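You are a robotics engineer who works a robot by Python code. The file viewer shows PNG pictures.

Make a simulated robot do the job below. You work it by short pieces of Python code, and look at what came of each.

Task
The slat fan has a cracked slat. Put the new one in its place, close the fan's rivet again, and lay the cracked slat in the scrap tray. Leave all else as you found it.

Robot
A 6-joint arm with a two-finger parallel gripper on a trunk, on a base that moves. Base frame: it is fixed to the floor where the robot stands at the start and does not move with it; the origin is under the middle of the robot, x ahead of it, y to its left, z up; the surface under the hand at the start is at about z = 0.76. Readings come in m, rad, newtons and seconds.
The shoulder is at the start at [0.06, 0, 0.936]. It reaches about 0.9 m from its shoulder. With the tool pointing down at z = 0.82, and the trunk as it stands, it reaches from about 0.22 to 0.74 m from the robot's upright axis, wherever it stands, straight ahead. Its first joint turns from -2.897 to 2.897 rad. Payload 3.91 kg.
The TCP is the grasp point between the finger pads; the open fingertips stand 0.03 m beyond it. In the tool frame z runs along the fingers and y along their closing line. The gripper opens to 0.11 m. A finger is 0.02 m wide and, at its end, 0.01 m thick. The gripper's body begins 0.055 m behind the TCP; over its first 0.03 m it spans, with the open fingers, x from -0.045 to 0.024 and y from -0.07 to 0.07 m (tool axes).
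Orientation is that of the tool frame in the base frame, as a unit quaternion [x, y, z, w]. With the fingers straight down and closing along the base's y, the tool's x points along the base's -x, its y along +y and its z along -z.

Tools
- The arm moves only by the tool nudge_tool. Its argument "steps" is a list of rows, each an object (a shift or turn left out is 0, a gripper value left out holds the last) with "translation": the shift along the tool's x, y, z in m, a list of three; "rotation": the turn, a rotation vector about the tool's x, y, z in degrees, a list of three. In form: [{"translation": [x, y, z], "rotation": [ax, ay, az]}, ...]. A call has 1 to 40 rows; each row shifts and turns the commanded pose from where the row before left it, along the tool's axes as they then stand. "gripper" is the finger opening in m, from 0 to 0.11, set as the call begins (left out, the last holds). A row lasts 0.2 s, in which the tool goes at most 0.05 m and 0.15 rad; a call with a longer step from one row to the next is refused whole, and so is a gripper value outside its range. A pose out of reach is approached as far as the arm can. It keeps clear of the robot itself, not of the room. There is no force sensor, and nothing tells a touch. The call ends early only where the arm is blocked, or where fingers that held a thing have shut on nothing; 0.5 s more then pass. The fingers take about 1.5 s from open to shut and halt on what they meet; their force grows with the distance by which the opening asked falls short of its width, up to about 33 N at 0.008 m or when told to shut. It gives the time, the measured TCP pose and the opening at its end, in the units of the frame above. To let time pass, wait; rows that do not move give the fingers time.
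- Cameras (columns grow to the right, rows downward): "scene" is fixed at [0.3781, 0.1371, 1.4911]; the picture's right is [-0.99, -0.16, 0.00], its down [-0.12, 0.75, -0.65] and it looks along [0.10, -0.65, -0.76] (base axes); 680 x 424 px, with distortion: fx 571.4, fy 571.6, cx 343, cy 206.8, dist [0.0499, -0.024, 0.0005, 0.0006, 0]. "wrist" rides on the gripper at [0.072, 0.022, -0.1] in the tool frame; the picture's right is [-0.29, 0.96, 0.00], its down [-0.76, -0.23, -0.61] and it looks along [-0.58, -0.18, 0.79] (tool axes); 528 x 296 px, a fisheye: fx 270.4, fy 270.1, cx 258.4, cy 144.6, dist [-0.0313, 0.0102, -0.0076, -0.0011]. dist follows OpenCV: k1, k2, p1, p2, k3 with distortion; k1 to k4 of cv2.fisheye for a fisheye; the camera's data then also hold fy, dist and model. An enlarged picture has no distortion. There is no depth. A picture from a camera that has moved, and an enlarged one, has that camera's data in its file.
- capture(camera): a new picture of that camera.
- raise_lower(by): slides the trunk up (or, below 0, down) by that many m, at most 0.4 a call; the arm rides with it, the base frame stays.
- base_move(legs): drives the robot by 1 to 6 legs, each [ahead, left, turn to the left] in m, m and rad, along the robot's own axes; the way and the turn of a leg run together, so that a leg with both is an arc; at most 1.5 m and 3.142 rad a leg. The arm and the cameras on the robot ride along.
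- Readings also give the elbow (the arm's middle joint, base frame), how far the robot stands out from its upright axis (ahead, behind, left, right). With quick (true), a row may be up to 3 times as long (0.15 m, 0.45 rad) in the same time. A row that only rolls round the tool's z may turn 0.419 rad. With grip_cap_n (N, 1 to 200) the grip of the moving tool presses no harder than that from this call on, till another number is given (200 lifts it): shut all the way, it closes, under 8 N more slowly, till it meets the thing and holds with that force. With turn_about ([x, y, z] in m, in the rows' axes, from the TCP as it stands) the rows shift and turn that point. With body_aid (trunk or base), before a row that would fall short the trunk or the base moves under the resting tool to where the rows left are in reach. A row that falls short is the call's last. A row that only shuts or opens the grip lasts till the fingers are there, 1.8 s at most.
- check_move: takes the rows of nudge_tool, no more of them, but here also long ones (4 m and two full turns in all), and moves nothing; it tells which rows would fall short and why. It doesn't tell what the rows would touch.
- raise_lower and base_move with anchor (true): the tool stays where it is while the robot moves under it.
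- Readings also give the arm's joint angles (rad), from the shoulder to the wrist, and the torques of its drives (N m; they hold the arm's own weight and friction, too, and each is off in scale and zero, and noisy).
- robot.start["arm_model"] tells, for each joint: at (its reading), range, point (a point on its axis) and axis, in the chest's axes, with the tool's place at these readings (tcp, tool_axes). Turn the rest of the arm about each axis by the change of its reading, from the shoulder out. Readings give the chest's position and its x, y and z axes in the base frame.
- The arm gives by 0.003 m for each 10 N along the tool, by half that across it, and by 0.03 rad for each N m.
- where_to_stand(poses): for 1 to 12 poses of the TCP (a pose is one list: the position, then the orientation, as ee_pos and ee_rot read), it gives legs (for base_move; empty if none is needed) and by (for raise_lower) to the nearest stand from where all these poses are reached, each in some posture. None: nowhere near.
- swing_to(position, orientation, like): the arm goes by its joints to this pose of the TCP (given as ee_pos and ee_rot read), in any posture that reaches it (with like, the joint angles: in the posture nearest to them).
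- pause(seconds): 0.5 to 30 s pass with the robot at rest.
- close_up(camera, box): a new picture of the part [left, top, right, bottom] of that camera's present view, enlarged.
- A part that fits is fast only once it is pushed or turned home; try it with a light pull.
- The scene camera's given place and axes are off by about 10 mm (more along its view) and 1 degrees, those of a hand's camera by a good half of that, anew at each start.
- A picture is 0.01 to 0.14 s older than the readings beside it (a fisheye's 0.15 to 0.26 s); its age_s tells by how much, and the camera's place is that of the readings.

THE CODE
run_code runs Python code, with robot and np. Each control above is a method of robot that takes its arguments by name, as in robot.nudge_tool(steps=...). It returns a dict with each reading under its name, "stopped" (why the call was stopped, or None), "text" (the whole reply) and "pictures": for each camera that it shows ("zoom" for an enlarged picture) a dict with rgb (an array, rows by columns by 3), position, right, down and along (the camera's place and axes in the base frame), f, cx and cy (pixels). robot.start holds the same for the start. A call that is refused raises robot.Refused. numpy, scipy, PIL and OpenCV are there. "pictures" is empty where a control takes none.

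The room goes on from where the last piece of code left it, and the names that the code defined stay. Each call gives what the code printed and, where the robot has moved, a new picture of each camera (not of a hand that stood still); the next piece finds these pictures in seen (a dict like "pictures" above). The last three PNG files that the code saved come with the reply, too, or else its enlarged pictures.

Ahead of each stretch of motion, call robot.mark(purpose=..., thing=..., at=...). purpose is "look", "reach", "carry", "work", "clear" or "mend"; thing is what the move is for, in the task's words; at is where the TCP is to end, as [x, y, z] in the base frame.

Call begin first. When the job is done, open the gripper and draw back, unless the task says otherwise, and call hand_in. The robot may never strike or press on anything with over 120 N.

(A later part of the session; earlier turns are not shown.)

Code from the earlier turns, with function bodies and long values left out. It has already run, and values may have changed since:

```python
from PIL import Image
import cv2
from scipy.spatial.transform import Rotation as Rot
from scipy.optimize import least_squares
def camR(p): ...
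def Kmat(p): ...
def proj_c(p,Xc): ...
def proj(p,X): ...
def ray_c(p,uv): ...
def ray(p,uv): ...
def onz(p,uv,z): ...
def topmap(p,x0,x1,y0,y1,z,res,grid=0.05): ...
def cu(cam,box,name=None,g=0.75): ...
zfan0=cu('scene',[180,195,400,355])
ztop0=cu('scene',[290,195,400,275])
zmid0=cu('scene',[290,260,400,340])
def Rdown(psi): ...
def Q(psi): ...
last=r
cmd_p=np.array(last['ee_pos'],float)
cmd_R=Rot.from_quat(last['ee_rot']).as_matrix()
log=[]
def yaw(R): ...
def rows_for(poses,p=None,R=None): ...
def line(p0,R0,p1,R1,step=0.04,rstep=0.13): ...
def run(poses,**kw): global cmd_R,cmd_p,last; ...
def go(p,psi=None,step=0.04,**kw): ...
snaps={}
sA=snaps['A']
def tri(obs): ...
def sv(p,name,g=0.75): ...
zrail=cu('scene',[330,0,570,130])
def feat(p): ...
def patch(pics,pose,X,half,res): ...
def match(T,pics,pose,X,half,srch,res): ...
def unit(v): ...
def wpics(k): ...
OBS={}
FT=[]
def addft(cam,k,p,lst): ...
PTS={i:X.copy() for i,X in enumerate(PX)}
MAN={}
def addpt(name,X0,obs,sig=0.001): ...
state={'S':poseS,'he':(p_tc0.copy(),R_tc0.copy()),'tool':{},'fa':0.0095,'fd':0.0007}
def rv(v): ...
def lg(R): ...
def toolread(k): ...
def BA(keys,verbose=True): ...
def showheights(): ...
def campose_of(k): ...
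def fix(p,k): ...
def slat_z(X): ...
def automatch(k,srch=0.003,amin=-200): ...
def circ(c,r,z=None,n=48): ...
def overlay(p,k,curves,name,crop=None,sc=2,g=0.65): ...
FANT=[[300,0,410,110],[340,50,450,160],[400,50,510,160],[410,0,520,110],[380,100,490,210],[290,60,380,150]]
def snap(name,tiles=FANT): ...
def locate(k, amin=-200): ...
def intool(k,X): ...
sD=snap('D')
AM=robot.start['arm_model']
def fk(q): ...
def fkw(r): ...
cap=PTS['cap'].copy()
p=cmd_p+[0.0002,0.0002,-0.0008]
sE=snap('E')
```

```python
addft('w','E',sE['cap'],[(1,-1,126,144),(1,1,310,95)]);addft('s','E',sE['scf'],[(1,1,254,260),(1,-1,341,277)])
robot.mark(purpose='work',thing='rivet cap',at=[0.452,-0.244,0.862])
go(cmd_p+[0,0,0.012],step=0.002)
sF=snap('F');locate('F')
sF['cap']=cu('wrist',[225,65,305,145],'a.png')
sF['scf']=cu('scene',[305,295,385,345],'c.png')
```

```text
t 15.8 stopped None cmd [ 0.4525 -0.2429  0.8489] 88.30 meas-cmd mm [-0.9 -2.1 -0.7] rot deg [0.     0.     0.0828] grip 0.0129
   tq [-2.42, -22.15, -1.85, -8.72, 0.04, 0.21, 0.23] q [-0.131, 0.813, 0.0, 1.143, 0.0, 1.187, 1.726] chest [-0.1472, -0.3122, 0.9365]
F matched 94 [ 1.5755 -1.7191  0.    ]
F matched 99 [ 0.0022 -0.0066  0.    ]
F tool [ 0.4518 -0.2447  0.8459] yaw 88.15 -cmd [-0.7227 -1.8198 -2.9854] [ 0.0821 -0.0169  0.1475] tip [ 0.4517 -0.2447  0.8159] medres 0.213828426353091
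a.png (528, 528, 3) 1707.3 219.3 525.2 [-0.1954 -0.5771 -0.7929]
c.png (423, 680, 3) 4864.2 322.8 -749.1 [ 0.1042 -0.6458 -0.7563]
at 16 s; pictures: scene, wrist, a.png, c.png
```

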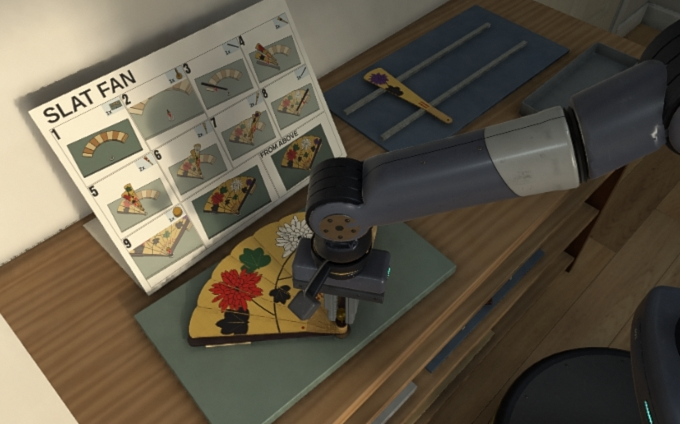

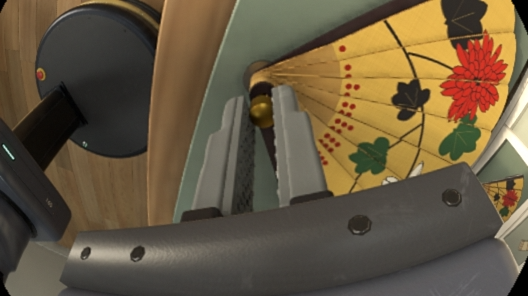

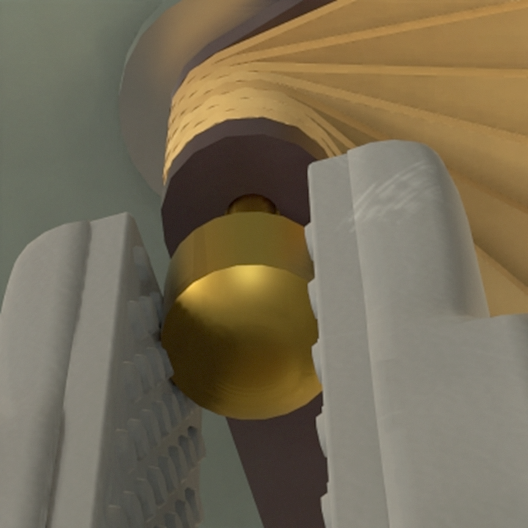

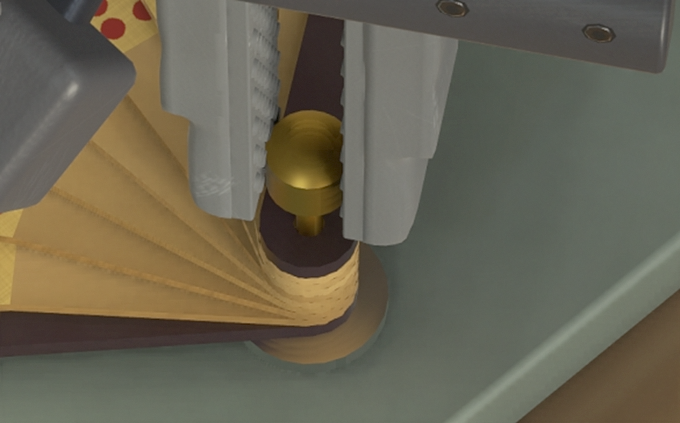

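```python
BA(['st','A','B','C','D','E','F']);cap=PTS['cap'].copy()
cur=[circ(cap,0.0132,0.7815),circ(cap,0.0132,0.7775),circ(cap,0.0132,0.7735),circ(cap,0.002,0.8045),circ(cap,0.008,0.8045)]
overlay(sF['scf'],'S',cur,'b.png',[220,180,420,400],4,0.5)
overlay(sA['dots'],'A',cur,'a.png',[90,60,290,260],4,0.5)
```

```text
n obs 758 median res 0.2251890409844868 ft rms 1.0992607037767854
S [7.3425 5.8538 3.7308] [ 0.0953 -0.252  -0.6292] sd [1.8269 1.6591 2.051 ]
he [-3.921 -3.297  7.734] [-0.314  -0.1361 -0.861 ] sd [0.3269 0.3145 0.3513] [0.1304 0.1248 0.0716] fa,fd 0.009765205370668191 0.0009281392176392479
st [ 0.1882 -0.4749  0.9333] -read [ 0.1164 -0.5718  0.4977] -cmd [ 0.329  -0.4611  0.7357] [-0.0443  0.015  -0.0112]
A [ 0.385  -0.3075  0.9118] -read [-0.5436  0.7718 -0.7526] -cmd [ 0.0103 -2.4827 -3.2214] [ 0.0257 -0.1089  0.0034]
B [ 0.4528 -0.2454  0.8909] -read [ 0.2027 -0.3805 -0.8531] -cmd [-1.1511 -2.4472 -2.1146] [ 0.0396 -0.0011 -0.6886]
C [ 0.4523 -0.2437  0.8547] -read [0.3712 0.3194 0.8336] -cmd [-0.4019 -1.3067 -0.7767] [ 0.0988 -0.0529  0.1209]
D [ 0.4516 -0.2449  0.8383] -read [ 0.1839 -0.5192  2.1411] -cmd [-0.6821 -1.7952  0.6215] [ 0.1009 -0.027   0.0939]
E [ 0.452  -0.245   0.8355] -read [-0.301  -0.9408 -0.3442] -cmd [-0.472  -2.0939 -1.3979] [ 0.1591 -0.0536  0.0919]
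F [ 0.4518 -0.2447  0.8463] -read [ 0.0313  0.8711 -1.1627] -cmd [-0.6997 -1.8277 -2.5791] [ 0.0726 -0.0167  0.0914]
cap [ 0.4519 -0.2445  0.8141] sd [0.268  0.3533 0.5555] [np.float64(1.1), np.float64(0.3), np.float64(0.9), np.float64(0.2), np.float64(0.2)]
gcorner [ 0.2988 -0.3846  0.7775] sd [0.6512 1.6267 2.2388] [np.float64(0.3), np.float64(1.3), np.float64(2.5)]
mcorner [ 0.3904 -0.6017  0.7655] sd [1.1482 2.3237 2.4872] [np.float64(0.1), np.float64(0.2)]
mcorner2 [ 0.2854 -1.1638  0.7705] sd [2.0025 9.2783 4.9944] [np.float64(0.3), np.float64(0.5)]
at 16 s; pictures: b.png, a.png
```

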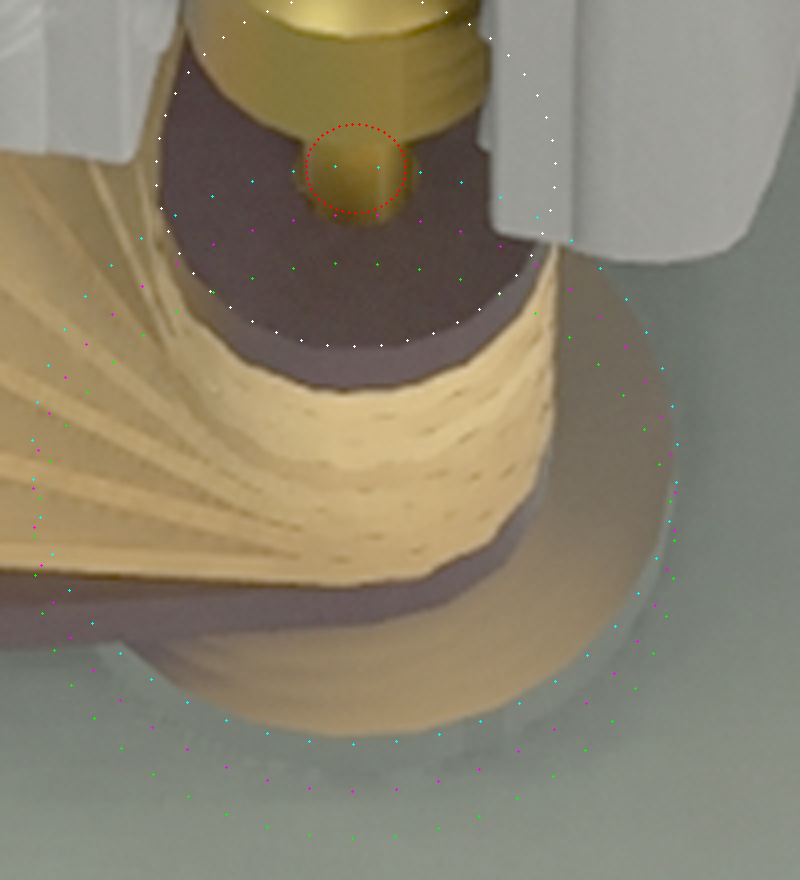

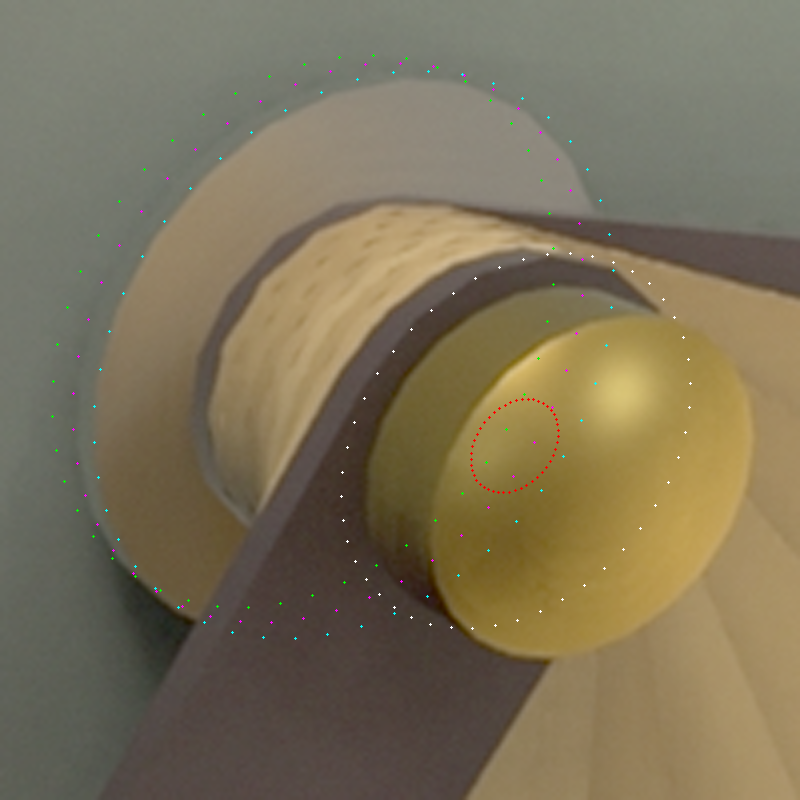

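```python
def bez(ctrl,n,R0,R1,ease=True,rwin=(0,1)):
    from scipy.special import comb
    C=np.array(ctrl,float);m=len(C)-1
    tt=np.linspace(0,1,400);B=np.array([comb(m,j)*tt**j*(1-tt)**(m-j) for j in range(m+1)]).T@C
    s=np.r_[0,np.cumsum(np.linalg.norm(np.diff(B,axis=0),axis=1))];s/=s[-1]
    out=[];w=lg(R0.T@R1)
    for i in range(1,n+1):
        t=i/n
        if ease: t=0.25*t+0.75*(3*t*t-2*t**3)
        a=np.clip((t-rwin[0])/(rwin[1]-rwin[0]),0,1)
        out.append((np.array([np.interp(t,s,B[:,j]) for j in range(3)]),R0@rv(w*a)))
    return out
park=np.array([0.505,-0.183,0.8098])
robot.mark(purpose='carry',thing='rivet cap',at=park.tolist())
path=bez([cmd_p,cmd_p+[0,0,0.02],[park[0],park[1],0.875],[park[0],park[1],0.85],park+[0,0,0.005]],7,cmd_R,cmd_R)+line(park+[0,0,0.005],cmd_R,park,cmd_R,0.0025)
print(np.array([p for p,_ in path]))
run(path)
sG=snap('G',FANT+[[330,110,440,220]]);locate('G')
sG['cap']=cu('wrist',[225,75,305,155],'a.png')
sG['scf']=cu('scene',[255,325,345,390],'c.png')
```

```text
[[ 0.4556 -0.2394  0.8564]
 [ 0.466  -0.2275  0.8627]
 [ 0.4802 -0.2113  0.8641]
 [ 0.4948 -0.1946  0.8577]
 [ 0.5034 -0.1848  0.8408]
 [ 0.5049 -0.1831  0.824 ]
 [ 0.505  -0.183   0.8148]
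 [ 0.505  -0.183   0.8123]
 [ 0.505  -0.183   0.8098]]
t 17.9 stopped None cmd [ 0.505  -0.183   0.8098] 88.30 meas-cmd mm [ 0.6 -2.2  0.6] rot deg [ 0.162  -0.0024  0.0828] grip 0.0129
   tq [-1.04, -23.4, -2.16, -8.43, 0.15, -0.09, 0.11] q [-0.218, 1.03, 0.0, 0.859, 0.0, 1.255, 1.813] chest [-0.1472, -0.3121, 0.9366]
G matched 15 [ 0.3727 -1.0412  0.    ]
G matched 15 [ 0.0074 -0.0061  0.    ]
G tool [ 0.5056 -0.1848  0.8092] yaw 88.19 -cmd [ 0.6301 -1.7736 -0.6212] [ 0.1106 -0.0404  0.1124] tip [ 0.5056 -0.1848  0.7792] medres 0.17558393205829861
a.png (528, 528, 3) 1726.7 219.3 461.0 [-0.1956 -0.5756 -0.794 ]
c.png (423, 680, 3) 3756.9 621.9 -774.2 [ 0.1042 -0.6458 -0.7563]
at 18 s; pictures: scene, wrist, a.png, c.png
```

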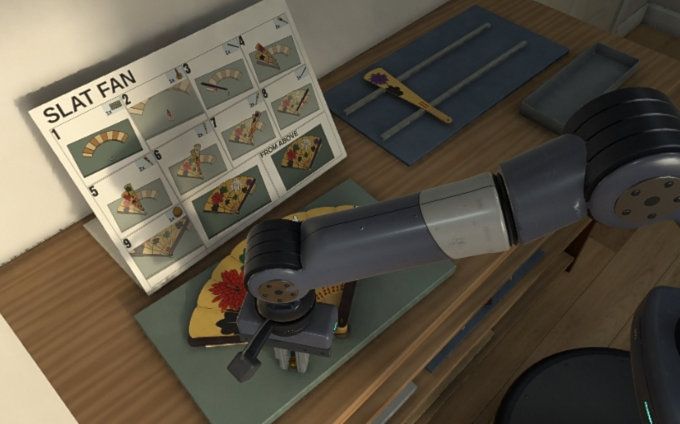

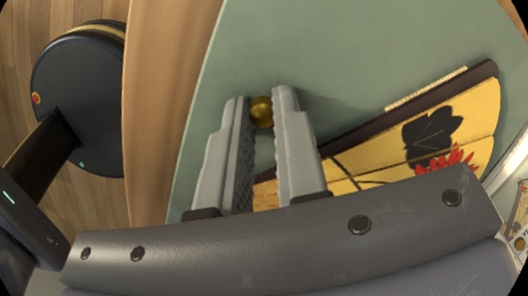

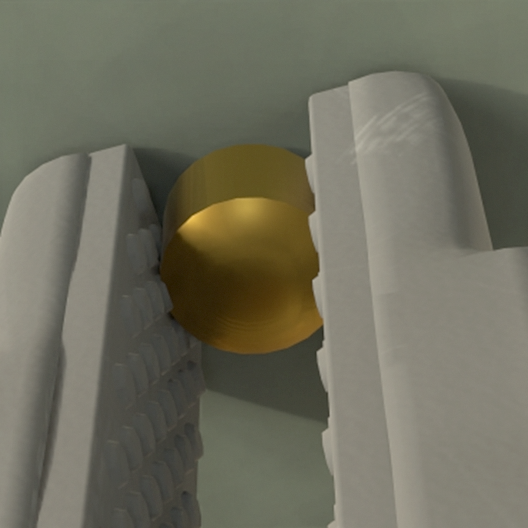

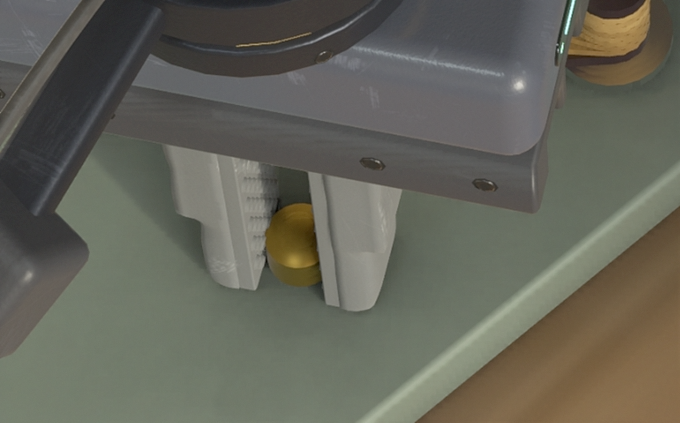

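```python
piv=cap[:2].copy()
def localmap(p,k,o,ang,z,r0,r1,w,res,name=None,g=0.6,marks=True):
    # columns: along the slat from its hole; rows: to the slat's left (up)
    e=np.array([np.cos(np.radians(ang)),np.sin(np.radians(ang))]);n=np.array([-e[1],e[0]])
    rs=np.arange(r0,r1,res);ws=np.arange(w,-w,-res);Rr,Ww=np.meshgrid(rs,ws)
    XY=o[:2]+Rr.ravel()[:,None]*e+Ww.ravel()[:,None]*n
    uv=(proj(fix(p,k),np.c_[XY,np.full(len(XY),z)])-0.5).astype(np.float32)
    im=cv2.remap(p['rgb'],uv[:,0].reshape(Rr.shape),uv[:,1].reshape(Rr.shape),cv2.INTER_CUBIC)
    im=np.ascontiguousarray((255*(im/255.)**g).astype(np.uint8))
    if marks:
        for r in np.arange(np.ceil(r0/0.01)*0.01,r1,0.01):
            for ww in np.arange(-0.05,0.051,0.01):
                cv2.circle(im,(int(round((r-r0)/res)),int(round((w-ww)/res))),1,(0,255,255) if abs(ww)>1e-6 else (255,0,255),-1)
            cv2.putText(im,'%d'%round(r*100),(int((r-r0)/res)-6,10),0,0.35,(255,255,255),1)
    if name: Image.fromarray(im).save(name)
    return im
im=np.vstack([localmap(p,k,piv,-91.3,0.8044,-0.015,0.225,0.035,0.00022) for p,k in[(zfan0,'S'),(ztop0,'S'),(zmid0,'S')]])
Image.fromarray(im).save('a.png')
def pol(X):
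    d=np.atleast_2d(X)[:,:2]-piv;return np.c_[np.hypot(d[:,0],d[:,1])*1000,np.degrees(np.arctan2(d[:,1],d[:,0]))]
def reddots(p,amin=30):
    im=p['rgb'].astype(np.float32);m=(im[...,1]/(im[...,0]+1)<0.55)&(im[...,0]>60)&(im[...,2]/(im[...,0]+1)<0.55)
    n,l,stt,c=cv2.connectedComponentsWithStats(m.astype(np.uint8))
    return np.array([[c[i,0]+.5,c[i,1]+.5,stt[i,4]] for i in range(1,n) if stt[i,4]>amin])
d=reddots(zmid0);print(np.c_[d,pol(onz(fix(zmid0,'S'),d[:,:2],0.8013))])
zs=cu('scene',[355,60,465,130])
d=reddots(zs);print(d)
H=onz(fix(zs,'S'),d[:,:2],0.778);print(H)
sv(zs,'b.png')
ztray=cu('scene',[510,35,650,135],'c.png',0.6)
```

```text
[[328.277  103.3108 148.      69.7237 -81.8138]
 [270.5662 111.553  151.      68.3725 -68.6292]
 [326.3873 120.0775 142.      64.29   -81.4951]
 [295.9812 125.3346 133.      62.9274 -74.0171]
 [273.4404 128.3675 151.      62.9023 -68.3961]
 [324.4699 137.5451 133.      58.6813 -81.1175]
 [244.0108 139.2626 139.      61.669  -60.5251]
 [298.1847 142.8333 111.      57.3002 -74.0459]
 [276.3581 145.6871 155.      57.3204 -68.1009]
 [222.4139 146.5132 151.      61.7393 -54.7465]
 [250.2207 155.9685 111.      56.086  -60.4015]
 [321.7981 154.3269 104.      53.3406 -80.4446]
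 [299.1522 159.442   69.      52.0377 -73.7483]
 [229.6097 162.9839 155.      56.1614 -54.3531]
 [279.3117 162.6753 154.      51.8894 -67.7794]
 [256.05   172.175   80.      50.7328 -60.2016]
 [175.7941 174.2712 153.      60.9117 -40.6418]
 [205.9016 178.0574 122.      55.1433 -46.353 ]
 [236.6582 179.0823 158.      50.7555 -53.8934]
 [187.2908 188.8464 153.      55.3682 -40.2136]
 [215.8626 192.6648  91.      49.8283 -46.0915]
 [198.3    203.3562 160.      49.9682 -39.596 ]
 [166.5873 208.0397 126.      54.7883 -31.9361]
 [180.1882 220.7366  93.      49.4192 -31.4523]
 [150.9375 222.5625 160.      55.108  -25.7088]
 [165.4568 234.5185 162.      49.7764 -24.9541]
 [151.1702 255.2021  94.      49.618  -16.6691]
 [122.7134 262.878  164.      55.4216 -11.1255]
 [140.061  271.6829 164.      50.1561 -10.2235]
 [130.2872 295.0106  94.      50.4287  -1.9288]
 [123.6429 313.3452 168.      51.0919   4.3345]
 [116.8678 357.8333 174.      52.629   18.5385]]
[[411.7286 254.5571  70.    ]
 [398.7192 263.2397  73.    ]
 [424.2714 262.4429  70.    ]
 [411.0733 270.98    75.    ]
 [437.2042 270.4718  71.    ]
 [424.0467 279.0467  75.    ]
 [449.8947 278.2368  76.    ]
 [436.9189 286.9054  74.    ]]
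[[ 0.3822 -0.7664  0.778 ]
 [ 0.386  -0.7612  0.778 ]
 [ 0.3779 -0.7631  0.778 ]
 [ 0.3817 -0.758   0.778 ]
 [ 0.3734 -0.7597  0.778 ]
 [ 0.3773 -0.7546  0.778 ]
 [ 0.3691 -0.7565  0.778 ]
 [ 0.3729 -0.7514  0.778 ]]
c.png (423, 680, 3) 2432.4 -657.2 725.3 [ 0.1042 -0.6458 -0.7563]
at 18 s; pictures: a.png, b.png, c.png
```

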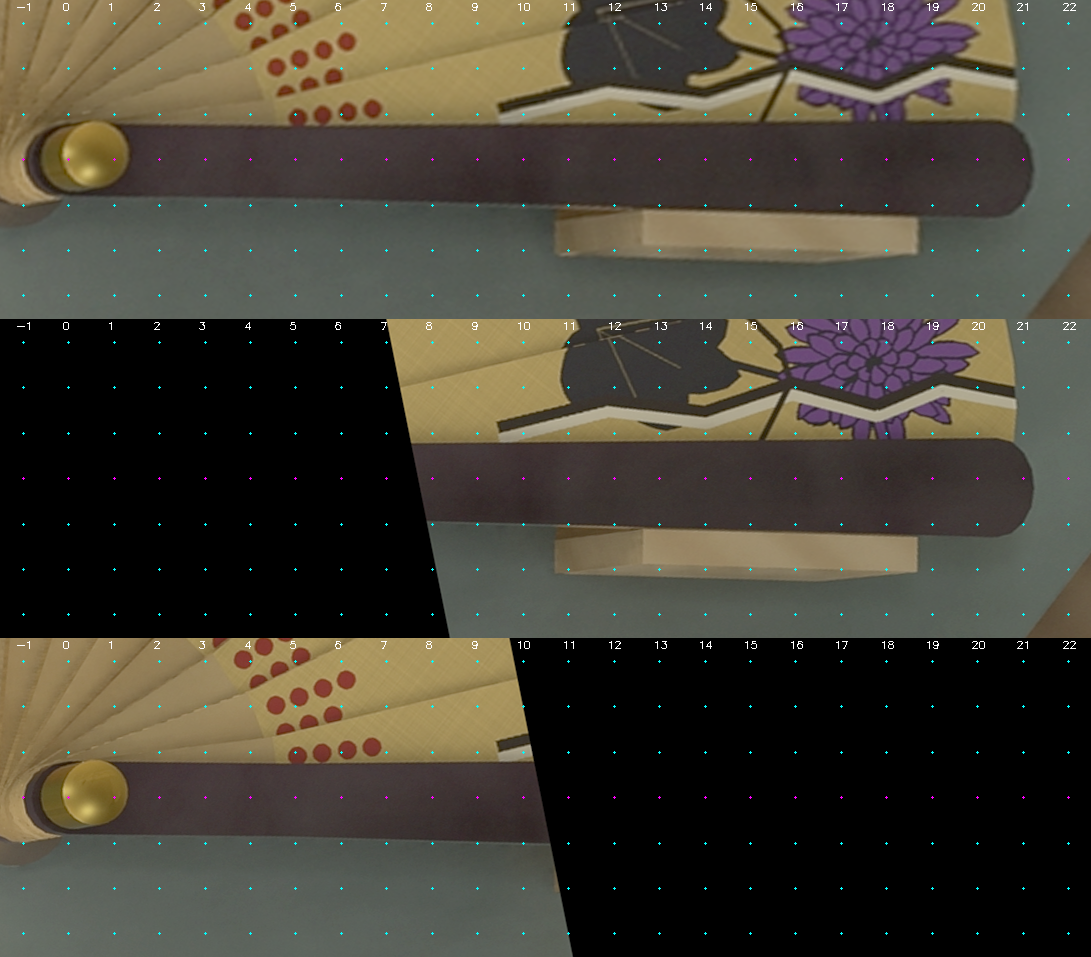

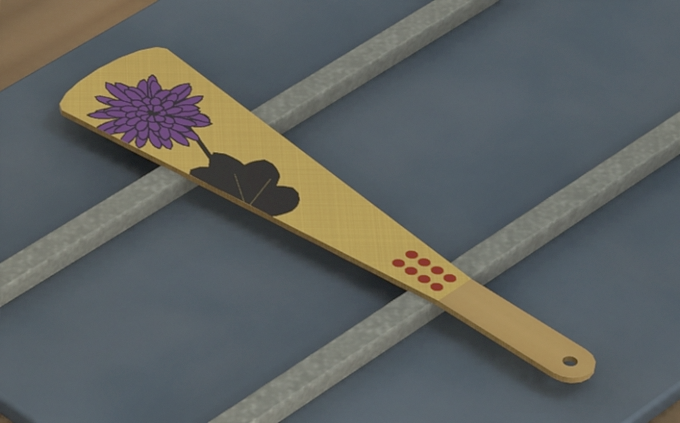

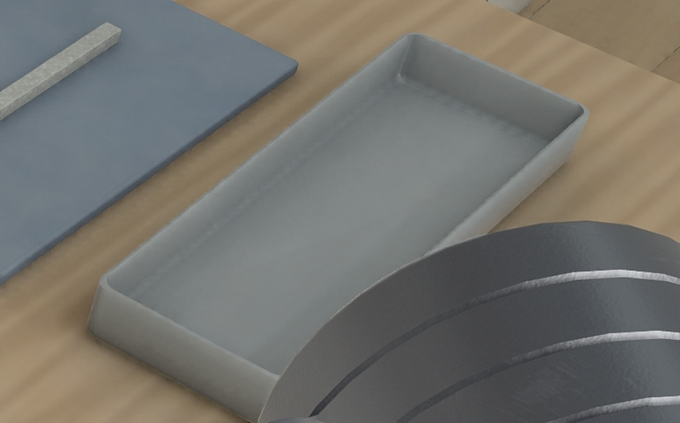

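```python
OFF=np.array([-0.0005,-0.0020,-0.0014]);ROFF=rv(np.radians([0.13,-0.04,0.10]))
def tocmd(p,psi): return np.array(p,float)-OFF,Rdown(psi)@ROFF.T
def E2(a): return np.array([np.cos(np.radians(a)),np.sin(np.radians(a))])
AG=-91.9;AS=-84.4;RG=0.036
robot.mark(purpose='clear',thing='rivet cap',at=[0.505,-0.183,0.84])
run([(cmd_p,cmd_R)],gripper=0.027)
pg,Rg=tocmd(np.r_[piv+RG*E2(AG),0.8335],AG+180)
robot.mark(purpose='reach',thing='top guard of the fan',at=pg.tolist())
path=bez([cmd_p,cmd_p+[0,0,0.05],cmd_p+[0,0,0.07],pg+[0,0,0.045],pg+[0,0,0.035],pg+[0,0,0.003]],8,cmd_R,Rg)+[(pg,Rg)]*2
print(np.array([p for p,_ in path]))
run(path)
FANT2=[[300,0,410,110],[340,30,450,140],[400,20,510,130],[380,0,490,110],[330,80,440,190],[290,60,380,150]]
sH=snap('H',FANT2);locate('H')
sH['pin']=cu('wrist',[215,10,315,110],'a.png')
sH['f']=cu('wrist',[210,70,310,170],'b.png')
sH['scf']=cu('scene',[300,280,390,340],'c.png')
```

```text
t 18.5 stopped None cmd [ 0.505  -0.183   0.8098] 88.30 meas-cmd mm [ 1.4 -3.1  0.6] rot deg [ 0.2419 -0.0846  0.0828] grip 0.027
   tq [-1.19, -24.24, -1.98, -8.36, -0.02, 0.0, 0.16] q [-0.216, 1.031, 0.0, 0.857, 0.0, 1.258, 1.812] chest [-0.1471, -0.3121, 0.9365]
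[[ 0.505  -0.1831  0.8207]
 [ 0.5036 -0.1854  0.8404]
 [ 0.4961 -0.1988  0.8607]
 [ 0.4828 -0.2224  0.8704]
 [ 0.4686 -0.2476  0.8718]
 [ 0.4564 -0.2693  0.8651]
 [ 0.4515 -0.2781  0.8488]
 [ 0.4513 -0.2785  0.8379]
 [ 0.4513 -0.2785  0.8349]
 [ 0.4513 -0.2785  0.8349]]
t 20.7 stopped None cmd [ 0.4513 -0.2785  0.8349] 88.20 meas-cmd mm [-0.7521 -1.3288 -0.1   ] rot deg [-0.1117  0.045  -0.0172] grip 0.0271
   tq [-1.63, -21.07, -2.08, -8.09, 0.0, 0.02, 0.22] q [-0.066, 0.819, 0.0, 1.182, 0.002, 1.136, 1.66] chest [-0.1472, -0.3123, 0.9365]
H matched 87 [1.1169 0.3477 0.    ]
H matched 90 [-0.0018 -0.0027  0.    ]
H tool [ 0.4506 -0.2808  0.8335] yaw 88.24 -cmd [-0.6217 -2.3579 -1.3826] [-0.0865  0.1204 -0.0381] tip [ 0.4507 -0.2807  0.8035] medres 0.3137419701268347
a.png (528, 528, 3) 1228.2 229.3 686.3 [-0.191  -0.5754 -0.7953]
b.png (528, 528, 3) 1370.7 254.9 395.4 [-0.191  -0.5754 -0.7953]
c.png (423, 680, 3) 4056.2 325.6 -518.8 [ 0.1042 -0.6458 -0.7563]
at 21 s; pictures: scene, wrist, a.png, b.png, c.png
```

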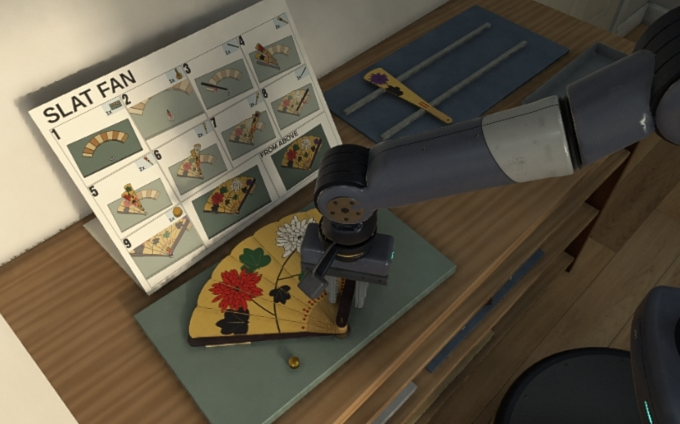

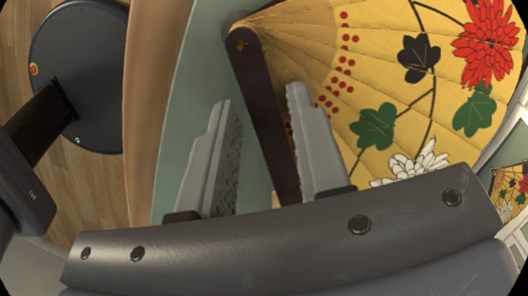

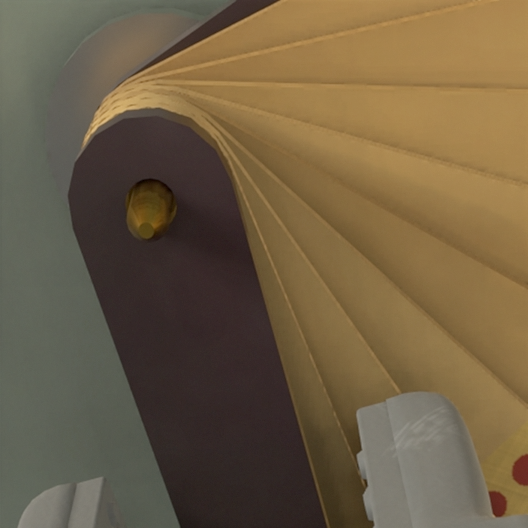

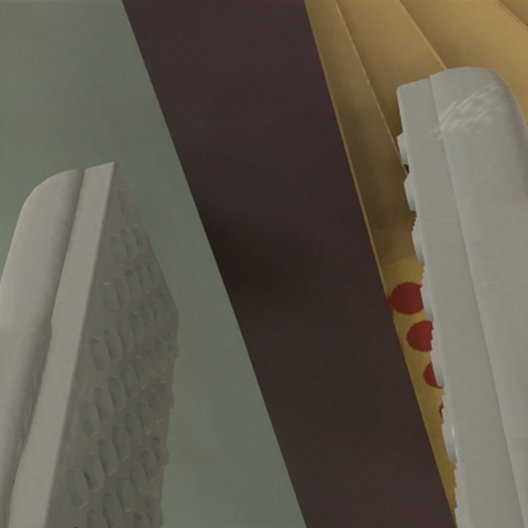

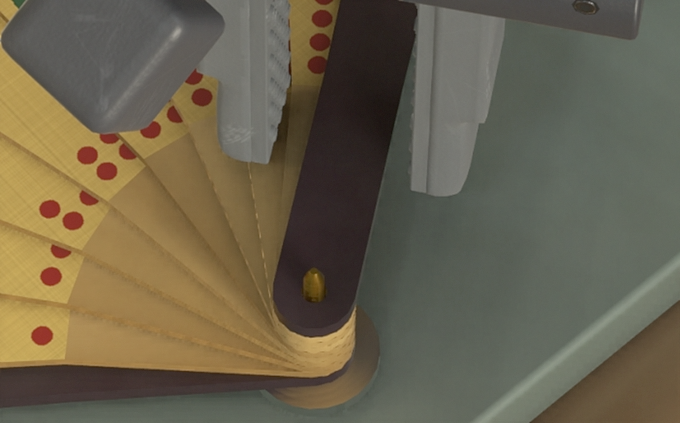

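```python
FT[:]=[f for f in FT if not(f[0]=='s' and f[1] in 'ABCD')]
addft('w','H',sH['f'],[(1,-1,116,161),(-1,-1,179,314),(1,1,396.5,87)]);addft('s','H',sH['scf'],[(1,1,269,164),(1,-1,411,190)])
addft('s','G',sG['scf'],[(1,1,259,291),(1,-1,324.5,305)])
addpt('pin',np.r_[piv,0.812],[('S',sH['scf'],[314.3,270.5]),('H',sH['pin'],[147,231])])
def adddots():
    d=reddots(zmid0)
    for j,(u,v,a) in enumerate(d):
        if a<138: continue
        X=onz(fix(zmid0,'S'),[u,v],0.80)[0];X=onz(fix(zmid0,'S'),[u,v],slat_z(X))[0]
        obs=[('S',zmid0,[u,v])]
        for k in state['tool']:
            if k in('st','s0') or snaps[k].get('moved'): continue
            best=None
            for p in wpics(k):
                q=fix(p,k);uv=proj(q,X)[0]
                if uv.min()<25 or uv.max()>500: continue
                if 'dots' not in p: p['dots']=reddots(p)
                dd=p['dots']
                if len(dd)==0: continue
                area=cv2.contourArea(proj(q,circ(X,0.0019)).astype(np.float32))
                e=np.linalg.norm(dd[:,:2]-uv,axis=1);m=e.argmin()
                if e[m]<0.35*np.sqrt(area) and 0.9<dd[m,2]/area<1.2 and (best is None or p['f']>best[1]['f']): best=(k,p,dd[m,:2])
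            if best: obs.append(best)
        addpt('d%02d'%j,X,obs,0.0005)
        for k,_,_ in obs: MAN[(k,'d%02d'%j)]=0.00015 if k=='S' else 0.0005
adddots()
KEYS=['st','A','B','C','D','E','F','G','H']
BA(KEYS)
piv=PTS['pin'][:2].copy()
for i in state['ids']:
    if isinstance(i,str) and i[0]=='d': print(i,pol(PTS[i]),round(PTS[i][2],4),state['cnt'][i])
print('pin in tool',intool('H',PTS['pin'])*1000)
print('guard edges in tool',intool('H',onz(fix(sH['f'],'H'),[[122,0],[305,527],[304,0],[446,527]],0.8044))*1000)
```

```text
n obs 927 median res 0.21395954620642232 ft rms 0.8138488569657699
S [7.955  5.3812 2.5976] [ 0.1038 -0.2142 -0.6237] sd [1.7863 1.5907 1.8398]
he [-4.1336 -3.2147  8.0949] [-0.3143 -0.1929 -0.8593] sd [0.312  0.2988 0.3311] [0.1211 0.1209 0.0701] fa,fd 0.00967498874778104 0.0007948893307932704
st [ 0.1885 -0.4747  0.9331] -read [ 0.4191 -0.4579  0.2804] -cmd [ 0.6317 -0.3472  0.5185] [-0.0474  0.0148 -0.0137]
A [ 0.3853 -0.3072  0.9118] -read [-0.2935  1.0641 -0.6889] -cmd [ 0.2604 -2.1904 -3.1577] [ 0.0495 -0.1283  0.0291]
B [ 0.4529 -0.2456  0.891 ] -read [ 0.2272 -0.5082 -0.7799] -cmd [-1.1266 -2.5749 -2.0414] [ 0.0133  0.0266 -0.7179]
C [ 0.4524 -0.2438  0.8549] -read [0.453  0.2489 1.0014] -cmd [-0.3201 -1.3772 -0.6089] [ 0.1077 -0.0516  0.1006]
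D [ 0.4517 -0.245   0.8385] -read [ 0.2409 -0.5755  2.3372] -cmd [-0.625  -1.8515  0.8176] [ 0.1082 -0.0284  0.0731]
E [ 0.4521 -0.245   0.8357] -read [-0.2378 -0.9833 -0.1726] -cmd [-0.4088 -2.1363 -1.2264] [ 0.162  -0.0679  0.0754]
F [ 0.4519 -0.2447  0.8465] -read [ 0.0942  0.8522 -1.0006] -cmd [-0.6368 -1.8466 -2.417 ] [ 0.0737 -0.033   0.0796]
G [ 0.5055 -0.185   0.8095] -read [-0.1592  0.6283 -0.1585] -cmd [ 0.4518 -2.0263 -0.2902] [ 0.1123  0.0273 -0.0022]
H [ 0.4507 -0.2808  0.8337] -read [-0.4582 -0.6315 -0.6175] -cmd [-0.5642 -2.3028 -1.2259] [-0.0871  0.0935 -0.0394]
cap [ 0.452  -0.2445  0.8142] sd [0.235  0.337  0.5489] [np.float64(0.8), np.float64(0.3), np.float64(0.8), np.float64(0.2), np.float64(0.2)]
gcorner [ 0.2989 -0.3847  0.7772] sd [0.6313 1.596  2.1951] [np.float64(0.3), np.float64(1.3), np.float64(2.3)]
mcorner [ 0.3904 -0.6016  0.7653] sd [1.1302 2.3108 2.4649] [np.float64(0.1), np.float64(0.1)]
mcorner2 [ 0.2852 -1.1625  0.7708] sd [1.9571 9.2097 4.9272] [np.float64(0.2), np.float64(0.5)]
pin [ 0.452  -0.2447  0.8119] sd [0.258  0.382  0.8421] [np.float64(0.2), np.float64(0.1)]
d00 [ 0.4619 -0.3134  0.8014] sd [0.2896 0.4218 0.6013] [np.float64(0.2), np.float64(0.2)]
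d01 [ 0.4771 -0.3094  0.7993] sd [0.295  0.4083 0.5801] [np.float64(0.0), np.float64(0.0)]
d02 [ 0.4614 -0.308   0.8014] sd [0.2512 0.3828 0.4974] [np.float64(0.0), np.float64(0.2), np.float64(0.4), np.float64(0.6)]
d04 [ 0.4754 -0.3043  0.7992] sd [0.2898 0.3979 0.5748] [np.float64(0.1), np.float64(0.1)]
d08 [ 0.4736 -0.299   0.7992] sd [0.2843 0.3872 0.5684] [np.float64(0.1), np.float64(0.1)]
d09 [ 0.4881 -0.2975  0.7972] sd [0.2687 0.3769 0.5093] [np.float64(0.1), np.float64(0.1), np.float64(0.0)]
d13 [ 0.4852 -0.2928  0.7971] sd [0.2894 0.3768 0.5581] [np.float64(0.1), np.float64(0.1)]
d14 [ 0.4718 -0.2938  0.7992] sd [0.2793 0.3773 0.563 ] [np.float64(0.1), np.float64(0.1)]
d16 [ 0.4991 -0.288   0.7951] sd [0.2687 0.3654 0.5035] [np.float64(0.1), np.float64(0.2), np.float64(0.6), np.float64(0.1), np.float64(0.1), np.float64(0.4)]
d18 [ 0.4824 -0.2882  0.797 ] sd [0.284  0.3686 0.5544] [np.float64(0.0), np.float64(0.0)]
d19 [ 0.4952 -0.2841  0.795 ] sd [0.2682 0.3614 0.5057] [np.float64(0.6), np.float64(0.3), np.float64(3.4), np.float64(0.5)]
d21 [ 0.4914 -0.2802  0.795 ] sd [0.2677 0.353  0.5227] [np.float64(0.1), np.float64(0.0), np.float64(0.1)]
d24 [ 0.5029 -0.2733  0.793 ] sd [0.2721 0.3514 0.514 ] [np.float64(0.2), np.float64(0.1), np.float64(0.4), np.float64(0.2)]
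d25 [ 0.4983 -0.2704  0.793 ] sd [0.2701 0.346  0.5179] [np.float64(0.2), np.float64(0.1), np.float64(0.2)]
d27 [ 0.508  -0.2611  0.791 ] sd [0.2771 0.3397 0.5241] [np.float64(0.3), np.float64(0.2), np.float64(0.6), np.float64(0.3)]
d28 [ 0.5029 -0.2594  0.791 ] sd [0.2724 0.3383 0.5196] [np.float64(0.3), np.float64(0.2), np.float64(0.1)]
d30 [ 0.5049 -0.2476  0.789 ] sd [0.2679 0.3304 0.5326] [np.float64(0.6), np.float64(0.9), np.float64(0.8), np.float64(0.6), np.float64(0.2), np.float64(0.2)]
d31 [ 0.5042 -0.2356  0.787 ] sd [0.2665 0.319  0.5387] [np.float64(0.6), np.float64(0.8), np.float64(0.2), np.float64(0.1), np.float64(0.3), np.float64(1.0)]
d00 [[ 69.4067 -81.8513]] 0.8014 2
d01 [[ 69.3595 -68.827 ]] 0.7993 2
d02 [[ 63.9551 -81.5419]] 0.8014 4
d04 [[ 63.9688 -68.6179]] 0.7992 2
d08 [[ 58.3788 -68.3502]] 0.7992 2
d09 [[ 63.9181 -55.603 ]] 0.7972 3
d13 [[ 58.3791 -55.3383]] 0.7971 2
d14 [[ 52.9147 -68.0608]] 0.7992 2
d16 [[ 63.9549 -42.5992]] 0.7951 6
d18 [[ 53.0073 -55.0201]] 0.797 2
d19 [[ 58.4379 -42.3312]] 0.795 4
d21 [[ 52.9563 -42.0287]] 0.795 3
d24 [[ 58.363  -29.3249]] 0.793 4
d25 [[ 52.9547 -29.0184]] 0.793 3
d27 [[ 58.3316 -16.2985]] 0.791 4
d28 [[ 52.968  -16.0157]] 0.791 3
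d30 [[52.9963 -3.0726]] 0.789 6
d31 [[52.9929  9.9542]] 0.787 6
pin in tool [36.0067  0.151  21.8882]
guard edges in tool [[ 25.378   -7.9379  29.3033]
 [-42.7214  -9.0408  29.1408]
 [ 20.7184   8.0572  29.3531]
 [-47.3952   7.2936  29.1918]]
at 21 s; pictures: none, as the robot has not moved
```

```python
p=cmd_p+[-0.0001,0.0,-0.0018]
run([(p,cmd_R)]*2)
sI=snap('I',FANT2);pI,RI=locate('I')
tipz=(pI+0.03*RI[:,2])[2]
if 0.8014<tipz<0.8024:
    run([(cmd_p,cmd_R)],gripper=0.0)
    sJ=snap('J',FANT2);locate('J')
    sJ['pin']=cu('wrist',[215,15,275,75],'a.png')
    sJ['f']=cu('wrist',[210,70,310,170],'b.png')
    sJ['scf']=cu('scene',[300,280,390,340],'c.png')
```

```text
t 21.2 stopped None cmd [ 0.4512 -0.2785  0.8331] 88.20 meas-cmd mm [-1.0521 -1.8288 -1.1   ] rot deg [-0.1117  0.045  -0.0172] grip 0.0271
   tq [-2.09, -21.35, -1.83, -8.01, 0.09, 0.01, 0.17] q [-0.066, 0.819, 0.0, 1.185, 0.002, 1.133, 1.66] chest [-0.1473, -0.3123, 0.9365]
I matched 83 [-1.5022  0.7529  0.    ]
I matched 89 [0.0007 0.0058 0.    ]
I tool [ 0.451  -0.2805  0.8329] yaw 88.21 -cmd [-0.1287 -1.9855 -0.1927] [-0.1568  0.0543 -0.0139] tip [ 0.4512 -0.2804  0.8029] medres 0.1906030317925615
at 21 s; pictures: scene, wrist, 164_zoom.png, 165_zoom.png, 166_zoom.png
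```

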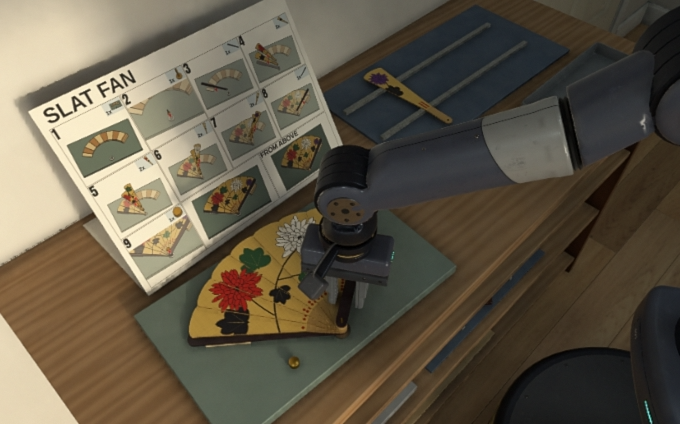

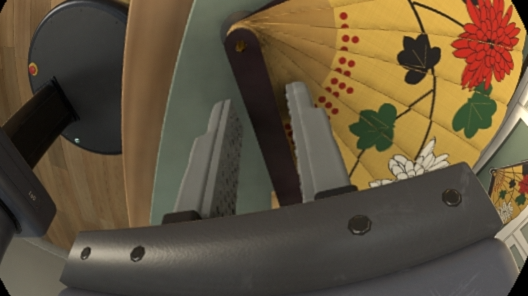

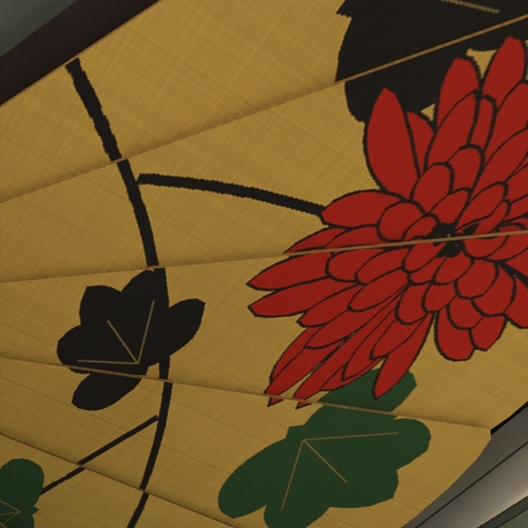

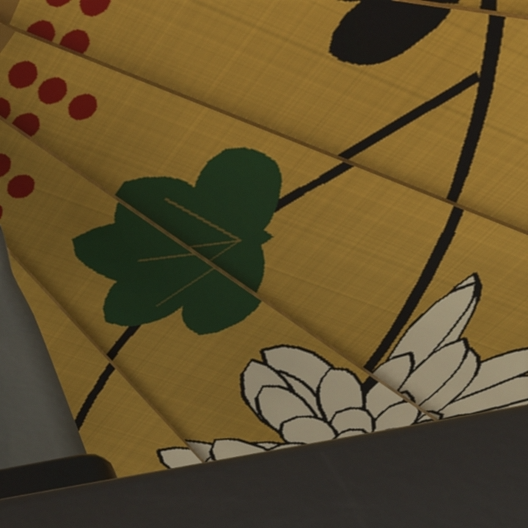

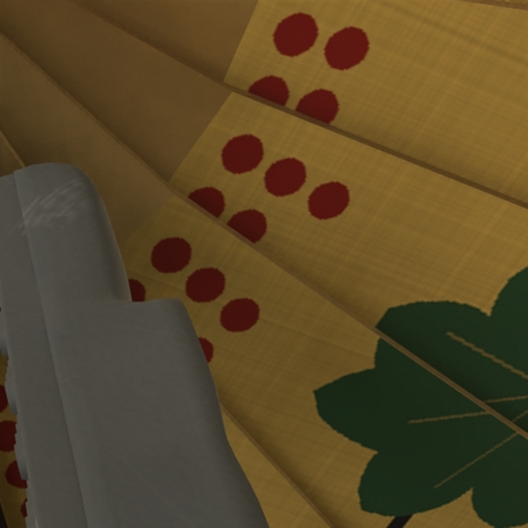

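```python
sI['scf']=cu('scene',[300,280,390,340],'c.png')
def shift(p0,p1,box,m=12):
    T=feat(p0)[box[1]:box[3],box[0]:box[2]];I=feat(p1)[box[1]-m:box[3]+m,box[0]-m:box[2]+m]
    M=cv2.matchTemplate(I,T,cv2.TM_CCOEFF_NORMED);r,c=np.unravel_index(M.argmax(),M.shape)
    if r in(0,2*m) or c in(0,2*m): return np.array([c-m,r-m]),M.max()
    dx=(M[r,c-1]-M[r,c+1])/(2*(M[r,c-1]+M[r,c+1]-2*M[r,c]));dy=(M[r-1,c]-M[r+1,c])/(2*(M[r-1,c]+M[r+1,c]-2*M[r,c]))
    return np.array([c-m+dx,r-m+dy]),M.max()
print(shift(sH['scf'],sI['scf'],[400,150,480,205]))
def tipc(k,sx,sy):
    p,R=state['tool'][k];return p+R@np.array([sx*state['fa'],sy*(snaps[k]['grip']/2+state['fd']),0.03])
q=fix(sI['scf'],'S')
print(proj(q,tipc('I',1,-1))-proj(q,tipc('H',1,-1)),proj(q,tipc('H',1,-1)-[0,0,0.0018])-proj(q,tipc('H',1,-1)))
sI2=snap('I2',FANT2);locate('I2');print(sI2['w']['age_s'])
```

```text
c.png (423, 680, 3) 4056.2 325.6 -518.8 [ 0.1042 -0.6458 -0.7563]
(array([0.907 , 4.4026]), np.float32(0.9954825))
[[-2.221   3.1484]] [[-0.19    4.8099]]
I2 matched 83 [-1.5013  0.7519  0.    ]
I2 matched 89 [0.0019 0.0062 0.    ]
I2 tool [ 0.451  -0.2805  0.8329] yaw 88.21 -cmd [-0.1289 -1.9853 -0.1925] [-0.1568  0.0547 -0.0137] tip [ 0.4512 -0.2804  0.8029] medres 0.19175865359673713
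0.225
at 21 s; pictures: c.png
```

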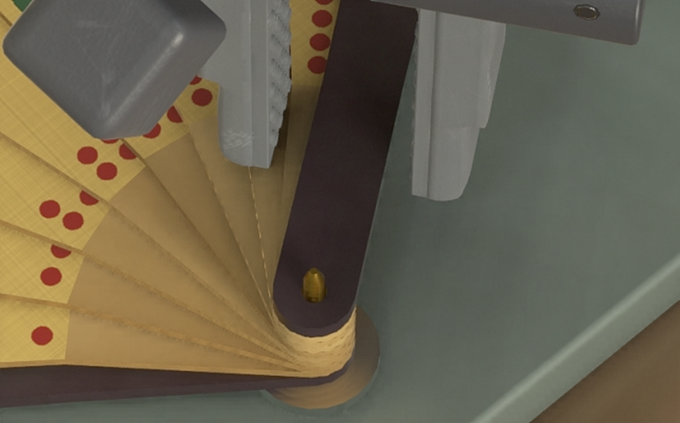

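```python
for k in('I','I2'):
    state['tool'].pop(k)
    for o in [o for o in OBS if o[0]==k]: OBS.pop(o)
run([(cmd_p,cmd_R)],gripper=0.0)
sJ=snap('J',FANT2);locate('J')
sJ['pin']=cu('wrist',[215,15,275,75],'a.png')
sJ['f']=cu('wrist',[210,70,310,170],'b.png')
sJ['scf']=cu('scene',[300,280,390,340],'c.png')
```

```text
t 22.0 stopped None cmd [ 0.4512 -0.2785  0.8331] 88.20 meas-cmd mm [-0.9521 -2.1288 -1.5   ] rot deg [-0.1117  0.045  -0.0172] grip 0.015
   tq [-1.88, -21.72, -1.73, -8.27, 0.11, 0.1, 0.14] q [-0.066, 0.82, 0.0, 1.183, 0.002, 1.134, 1.66] chest [-0.1472, -0.3123, 0.9365]
J matched 87 [-0.7268  0.2905  0.    ]
J matched 91 [-0.0037  0.0022  0.    ]
J tool [ 0.451  -0.2808  0.8316] yaw 88.23 -cmd [-0.1615 -2.3655 -1.4758] [-0.0789 -0.0142 -0.0251] tip [ 0.4511 -0.2808  0.8016] medres 0.21101587499054258
a.png (528, 528, 3) 1969.7 372.3 1046.0 [-0.192  -0.5763 -0.7944]
b.png (528, 528, 3) 1370.7 254.9 395.4 [-0.192  -0.5763 -0.7944]
c.png (423, 680, 3) 4056.2 325.6 -518.8 [ 0.1042 -0.6458 -0.7563]
at 22 s; pictures: scene, wrist, a.png, b.png, c.png
```

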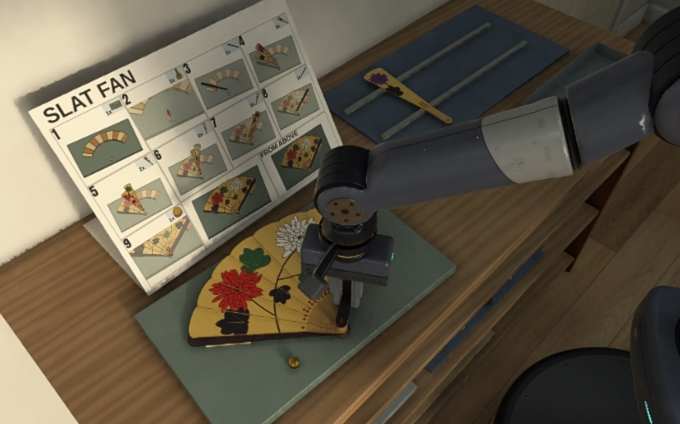

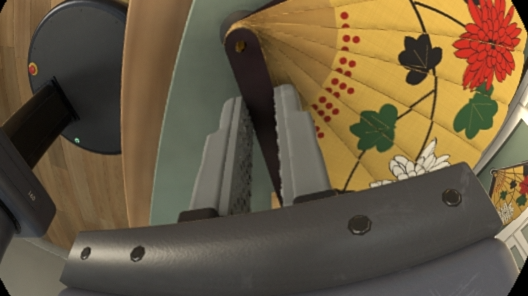

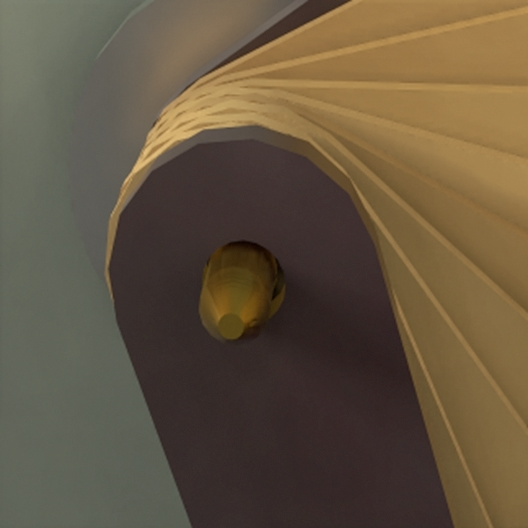

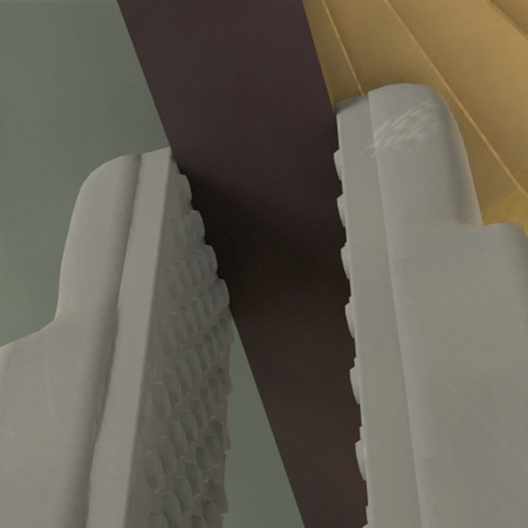

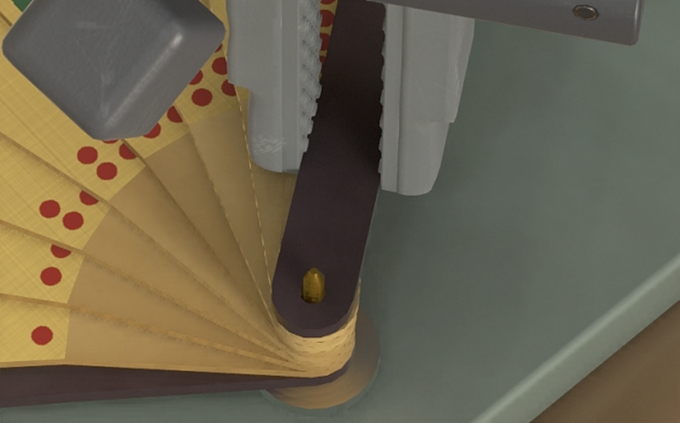

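```python
cmdJ=(cmd_p.copy(),cmd_R.copy())
robot.mark(purpose='carry',thing='top guard of the fan',at=[0.30,-0.80,0.806])
run([(cmd_p+[0,0,d],cmd_R) for d in (0.0015,0.004,0.007,0.011,0.016,0.023,0.03)])
sK=snap('K',FANT2);locate('K')
sK['pin']=cu('wrist',[215,15,275,75],'a.png')
sK['f']=cu('wrist',[225,110,325,210],'b.png')
sK['scf']=cu('scene',[290,240,420,340],'c.png')
q=fix(zrail,'S');sv(zrail,'d.png')
```

```text
t 23.8 stopped None cmd [ 0.4512 -0.2785  0.8631] 88.20 meas-cmd mm [ 0.3479 -0.2288 -0.8   ] rot deg [-0.1117  0.045  -0.0172] grip 0.015
   tq [-1.32, -21.09, -2.47, -8.74, 0.14, 0.14, 0.17] q [-0.066, 0.782, 0.0, 1.152, 0.002, 1.203, 1.66] chest [-0.1473, -0.3123, 0.9365]
K matched 127 [ 1.5806 -0.8515  0.    ]
K matched 129 [ 0.0086 -0.0076  0.    ]
K tool [ 0.4511 -0.2795  0.8587] yaw 88.20 -cmd [-0.0386 -1.0537 -4.4192] [-0.3159 -0.2866 -0.0047] tip [ 0.4513 -0.2797  0.8287] medres 0.3787955392932826
a.png (528, 528, 3) 1969.7 372.3 1046.0 [-0.1915 -0.5754 -0.7952]
b.png (528, 528, 3) 1372.4 174.2 180.3 [-0.1915 -0.5754 -0.7952]
c.png (423, 680, 3) 2428.4 289.1 -140.8 [ 0.1042 -0.6458 -0.7563]
at 24 s; pictures: scene, wrist, b.png, c.png, d.png
```

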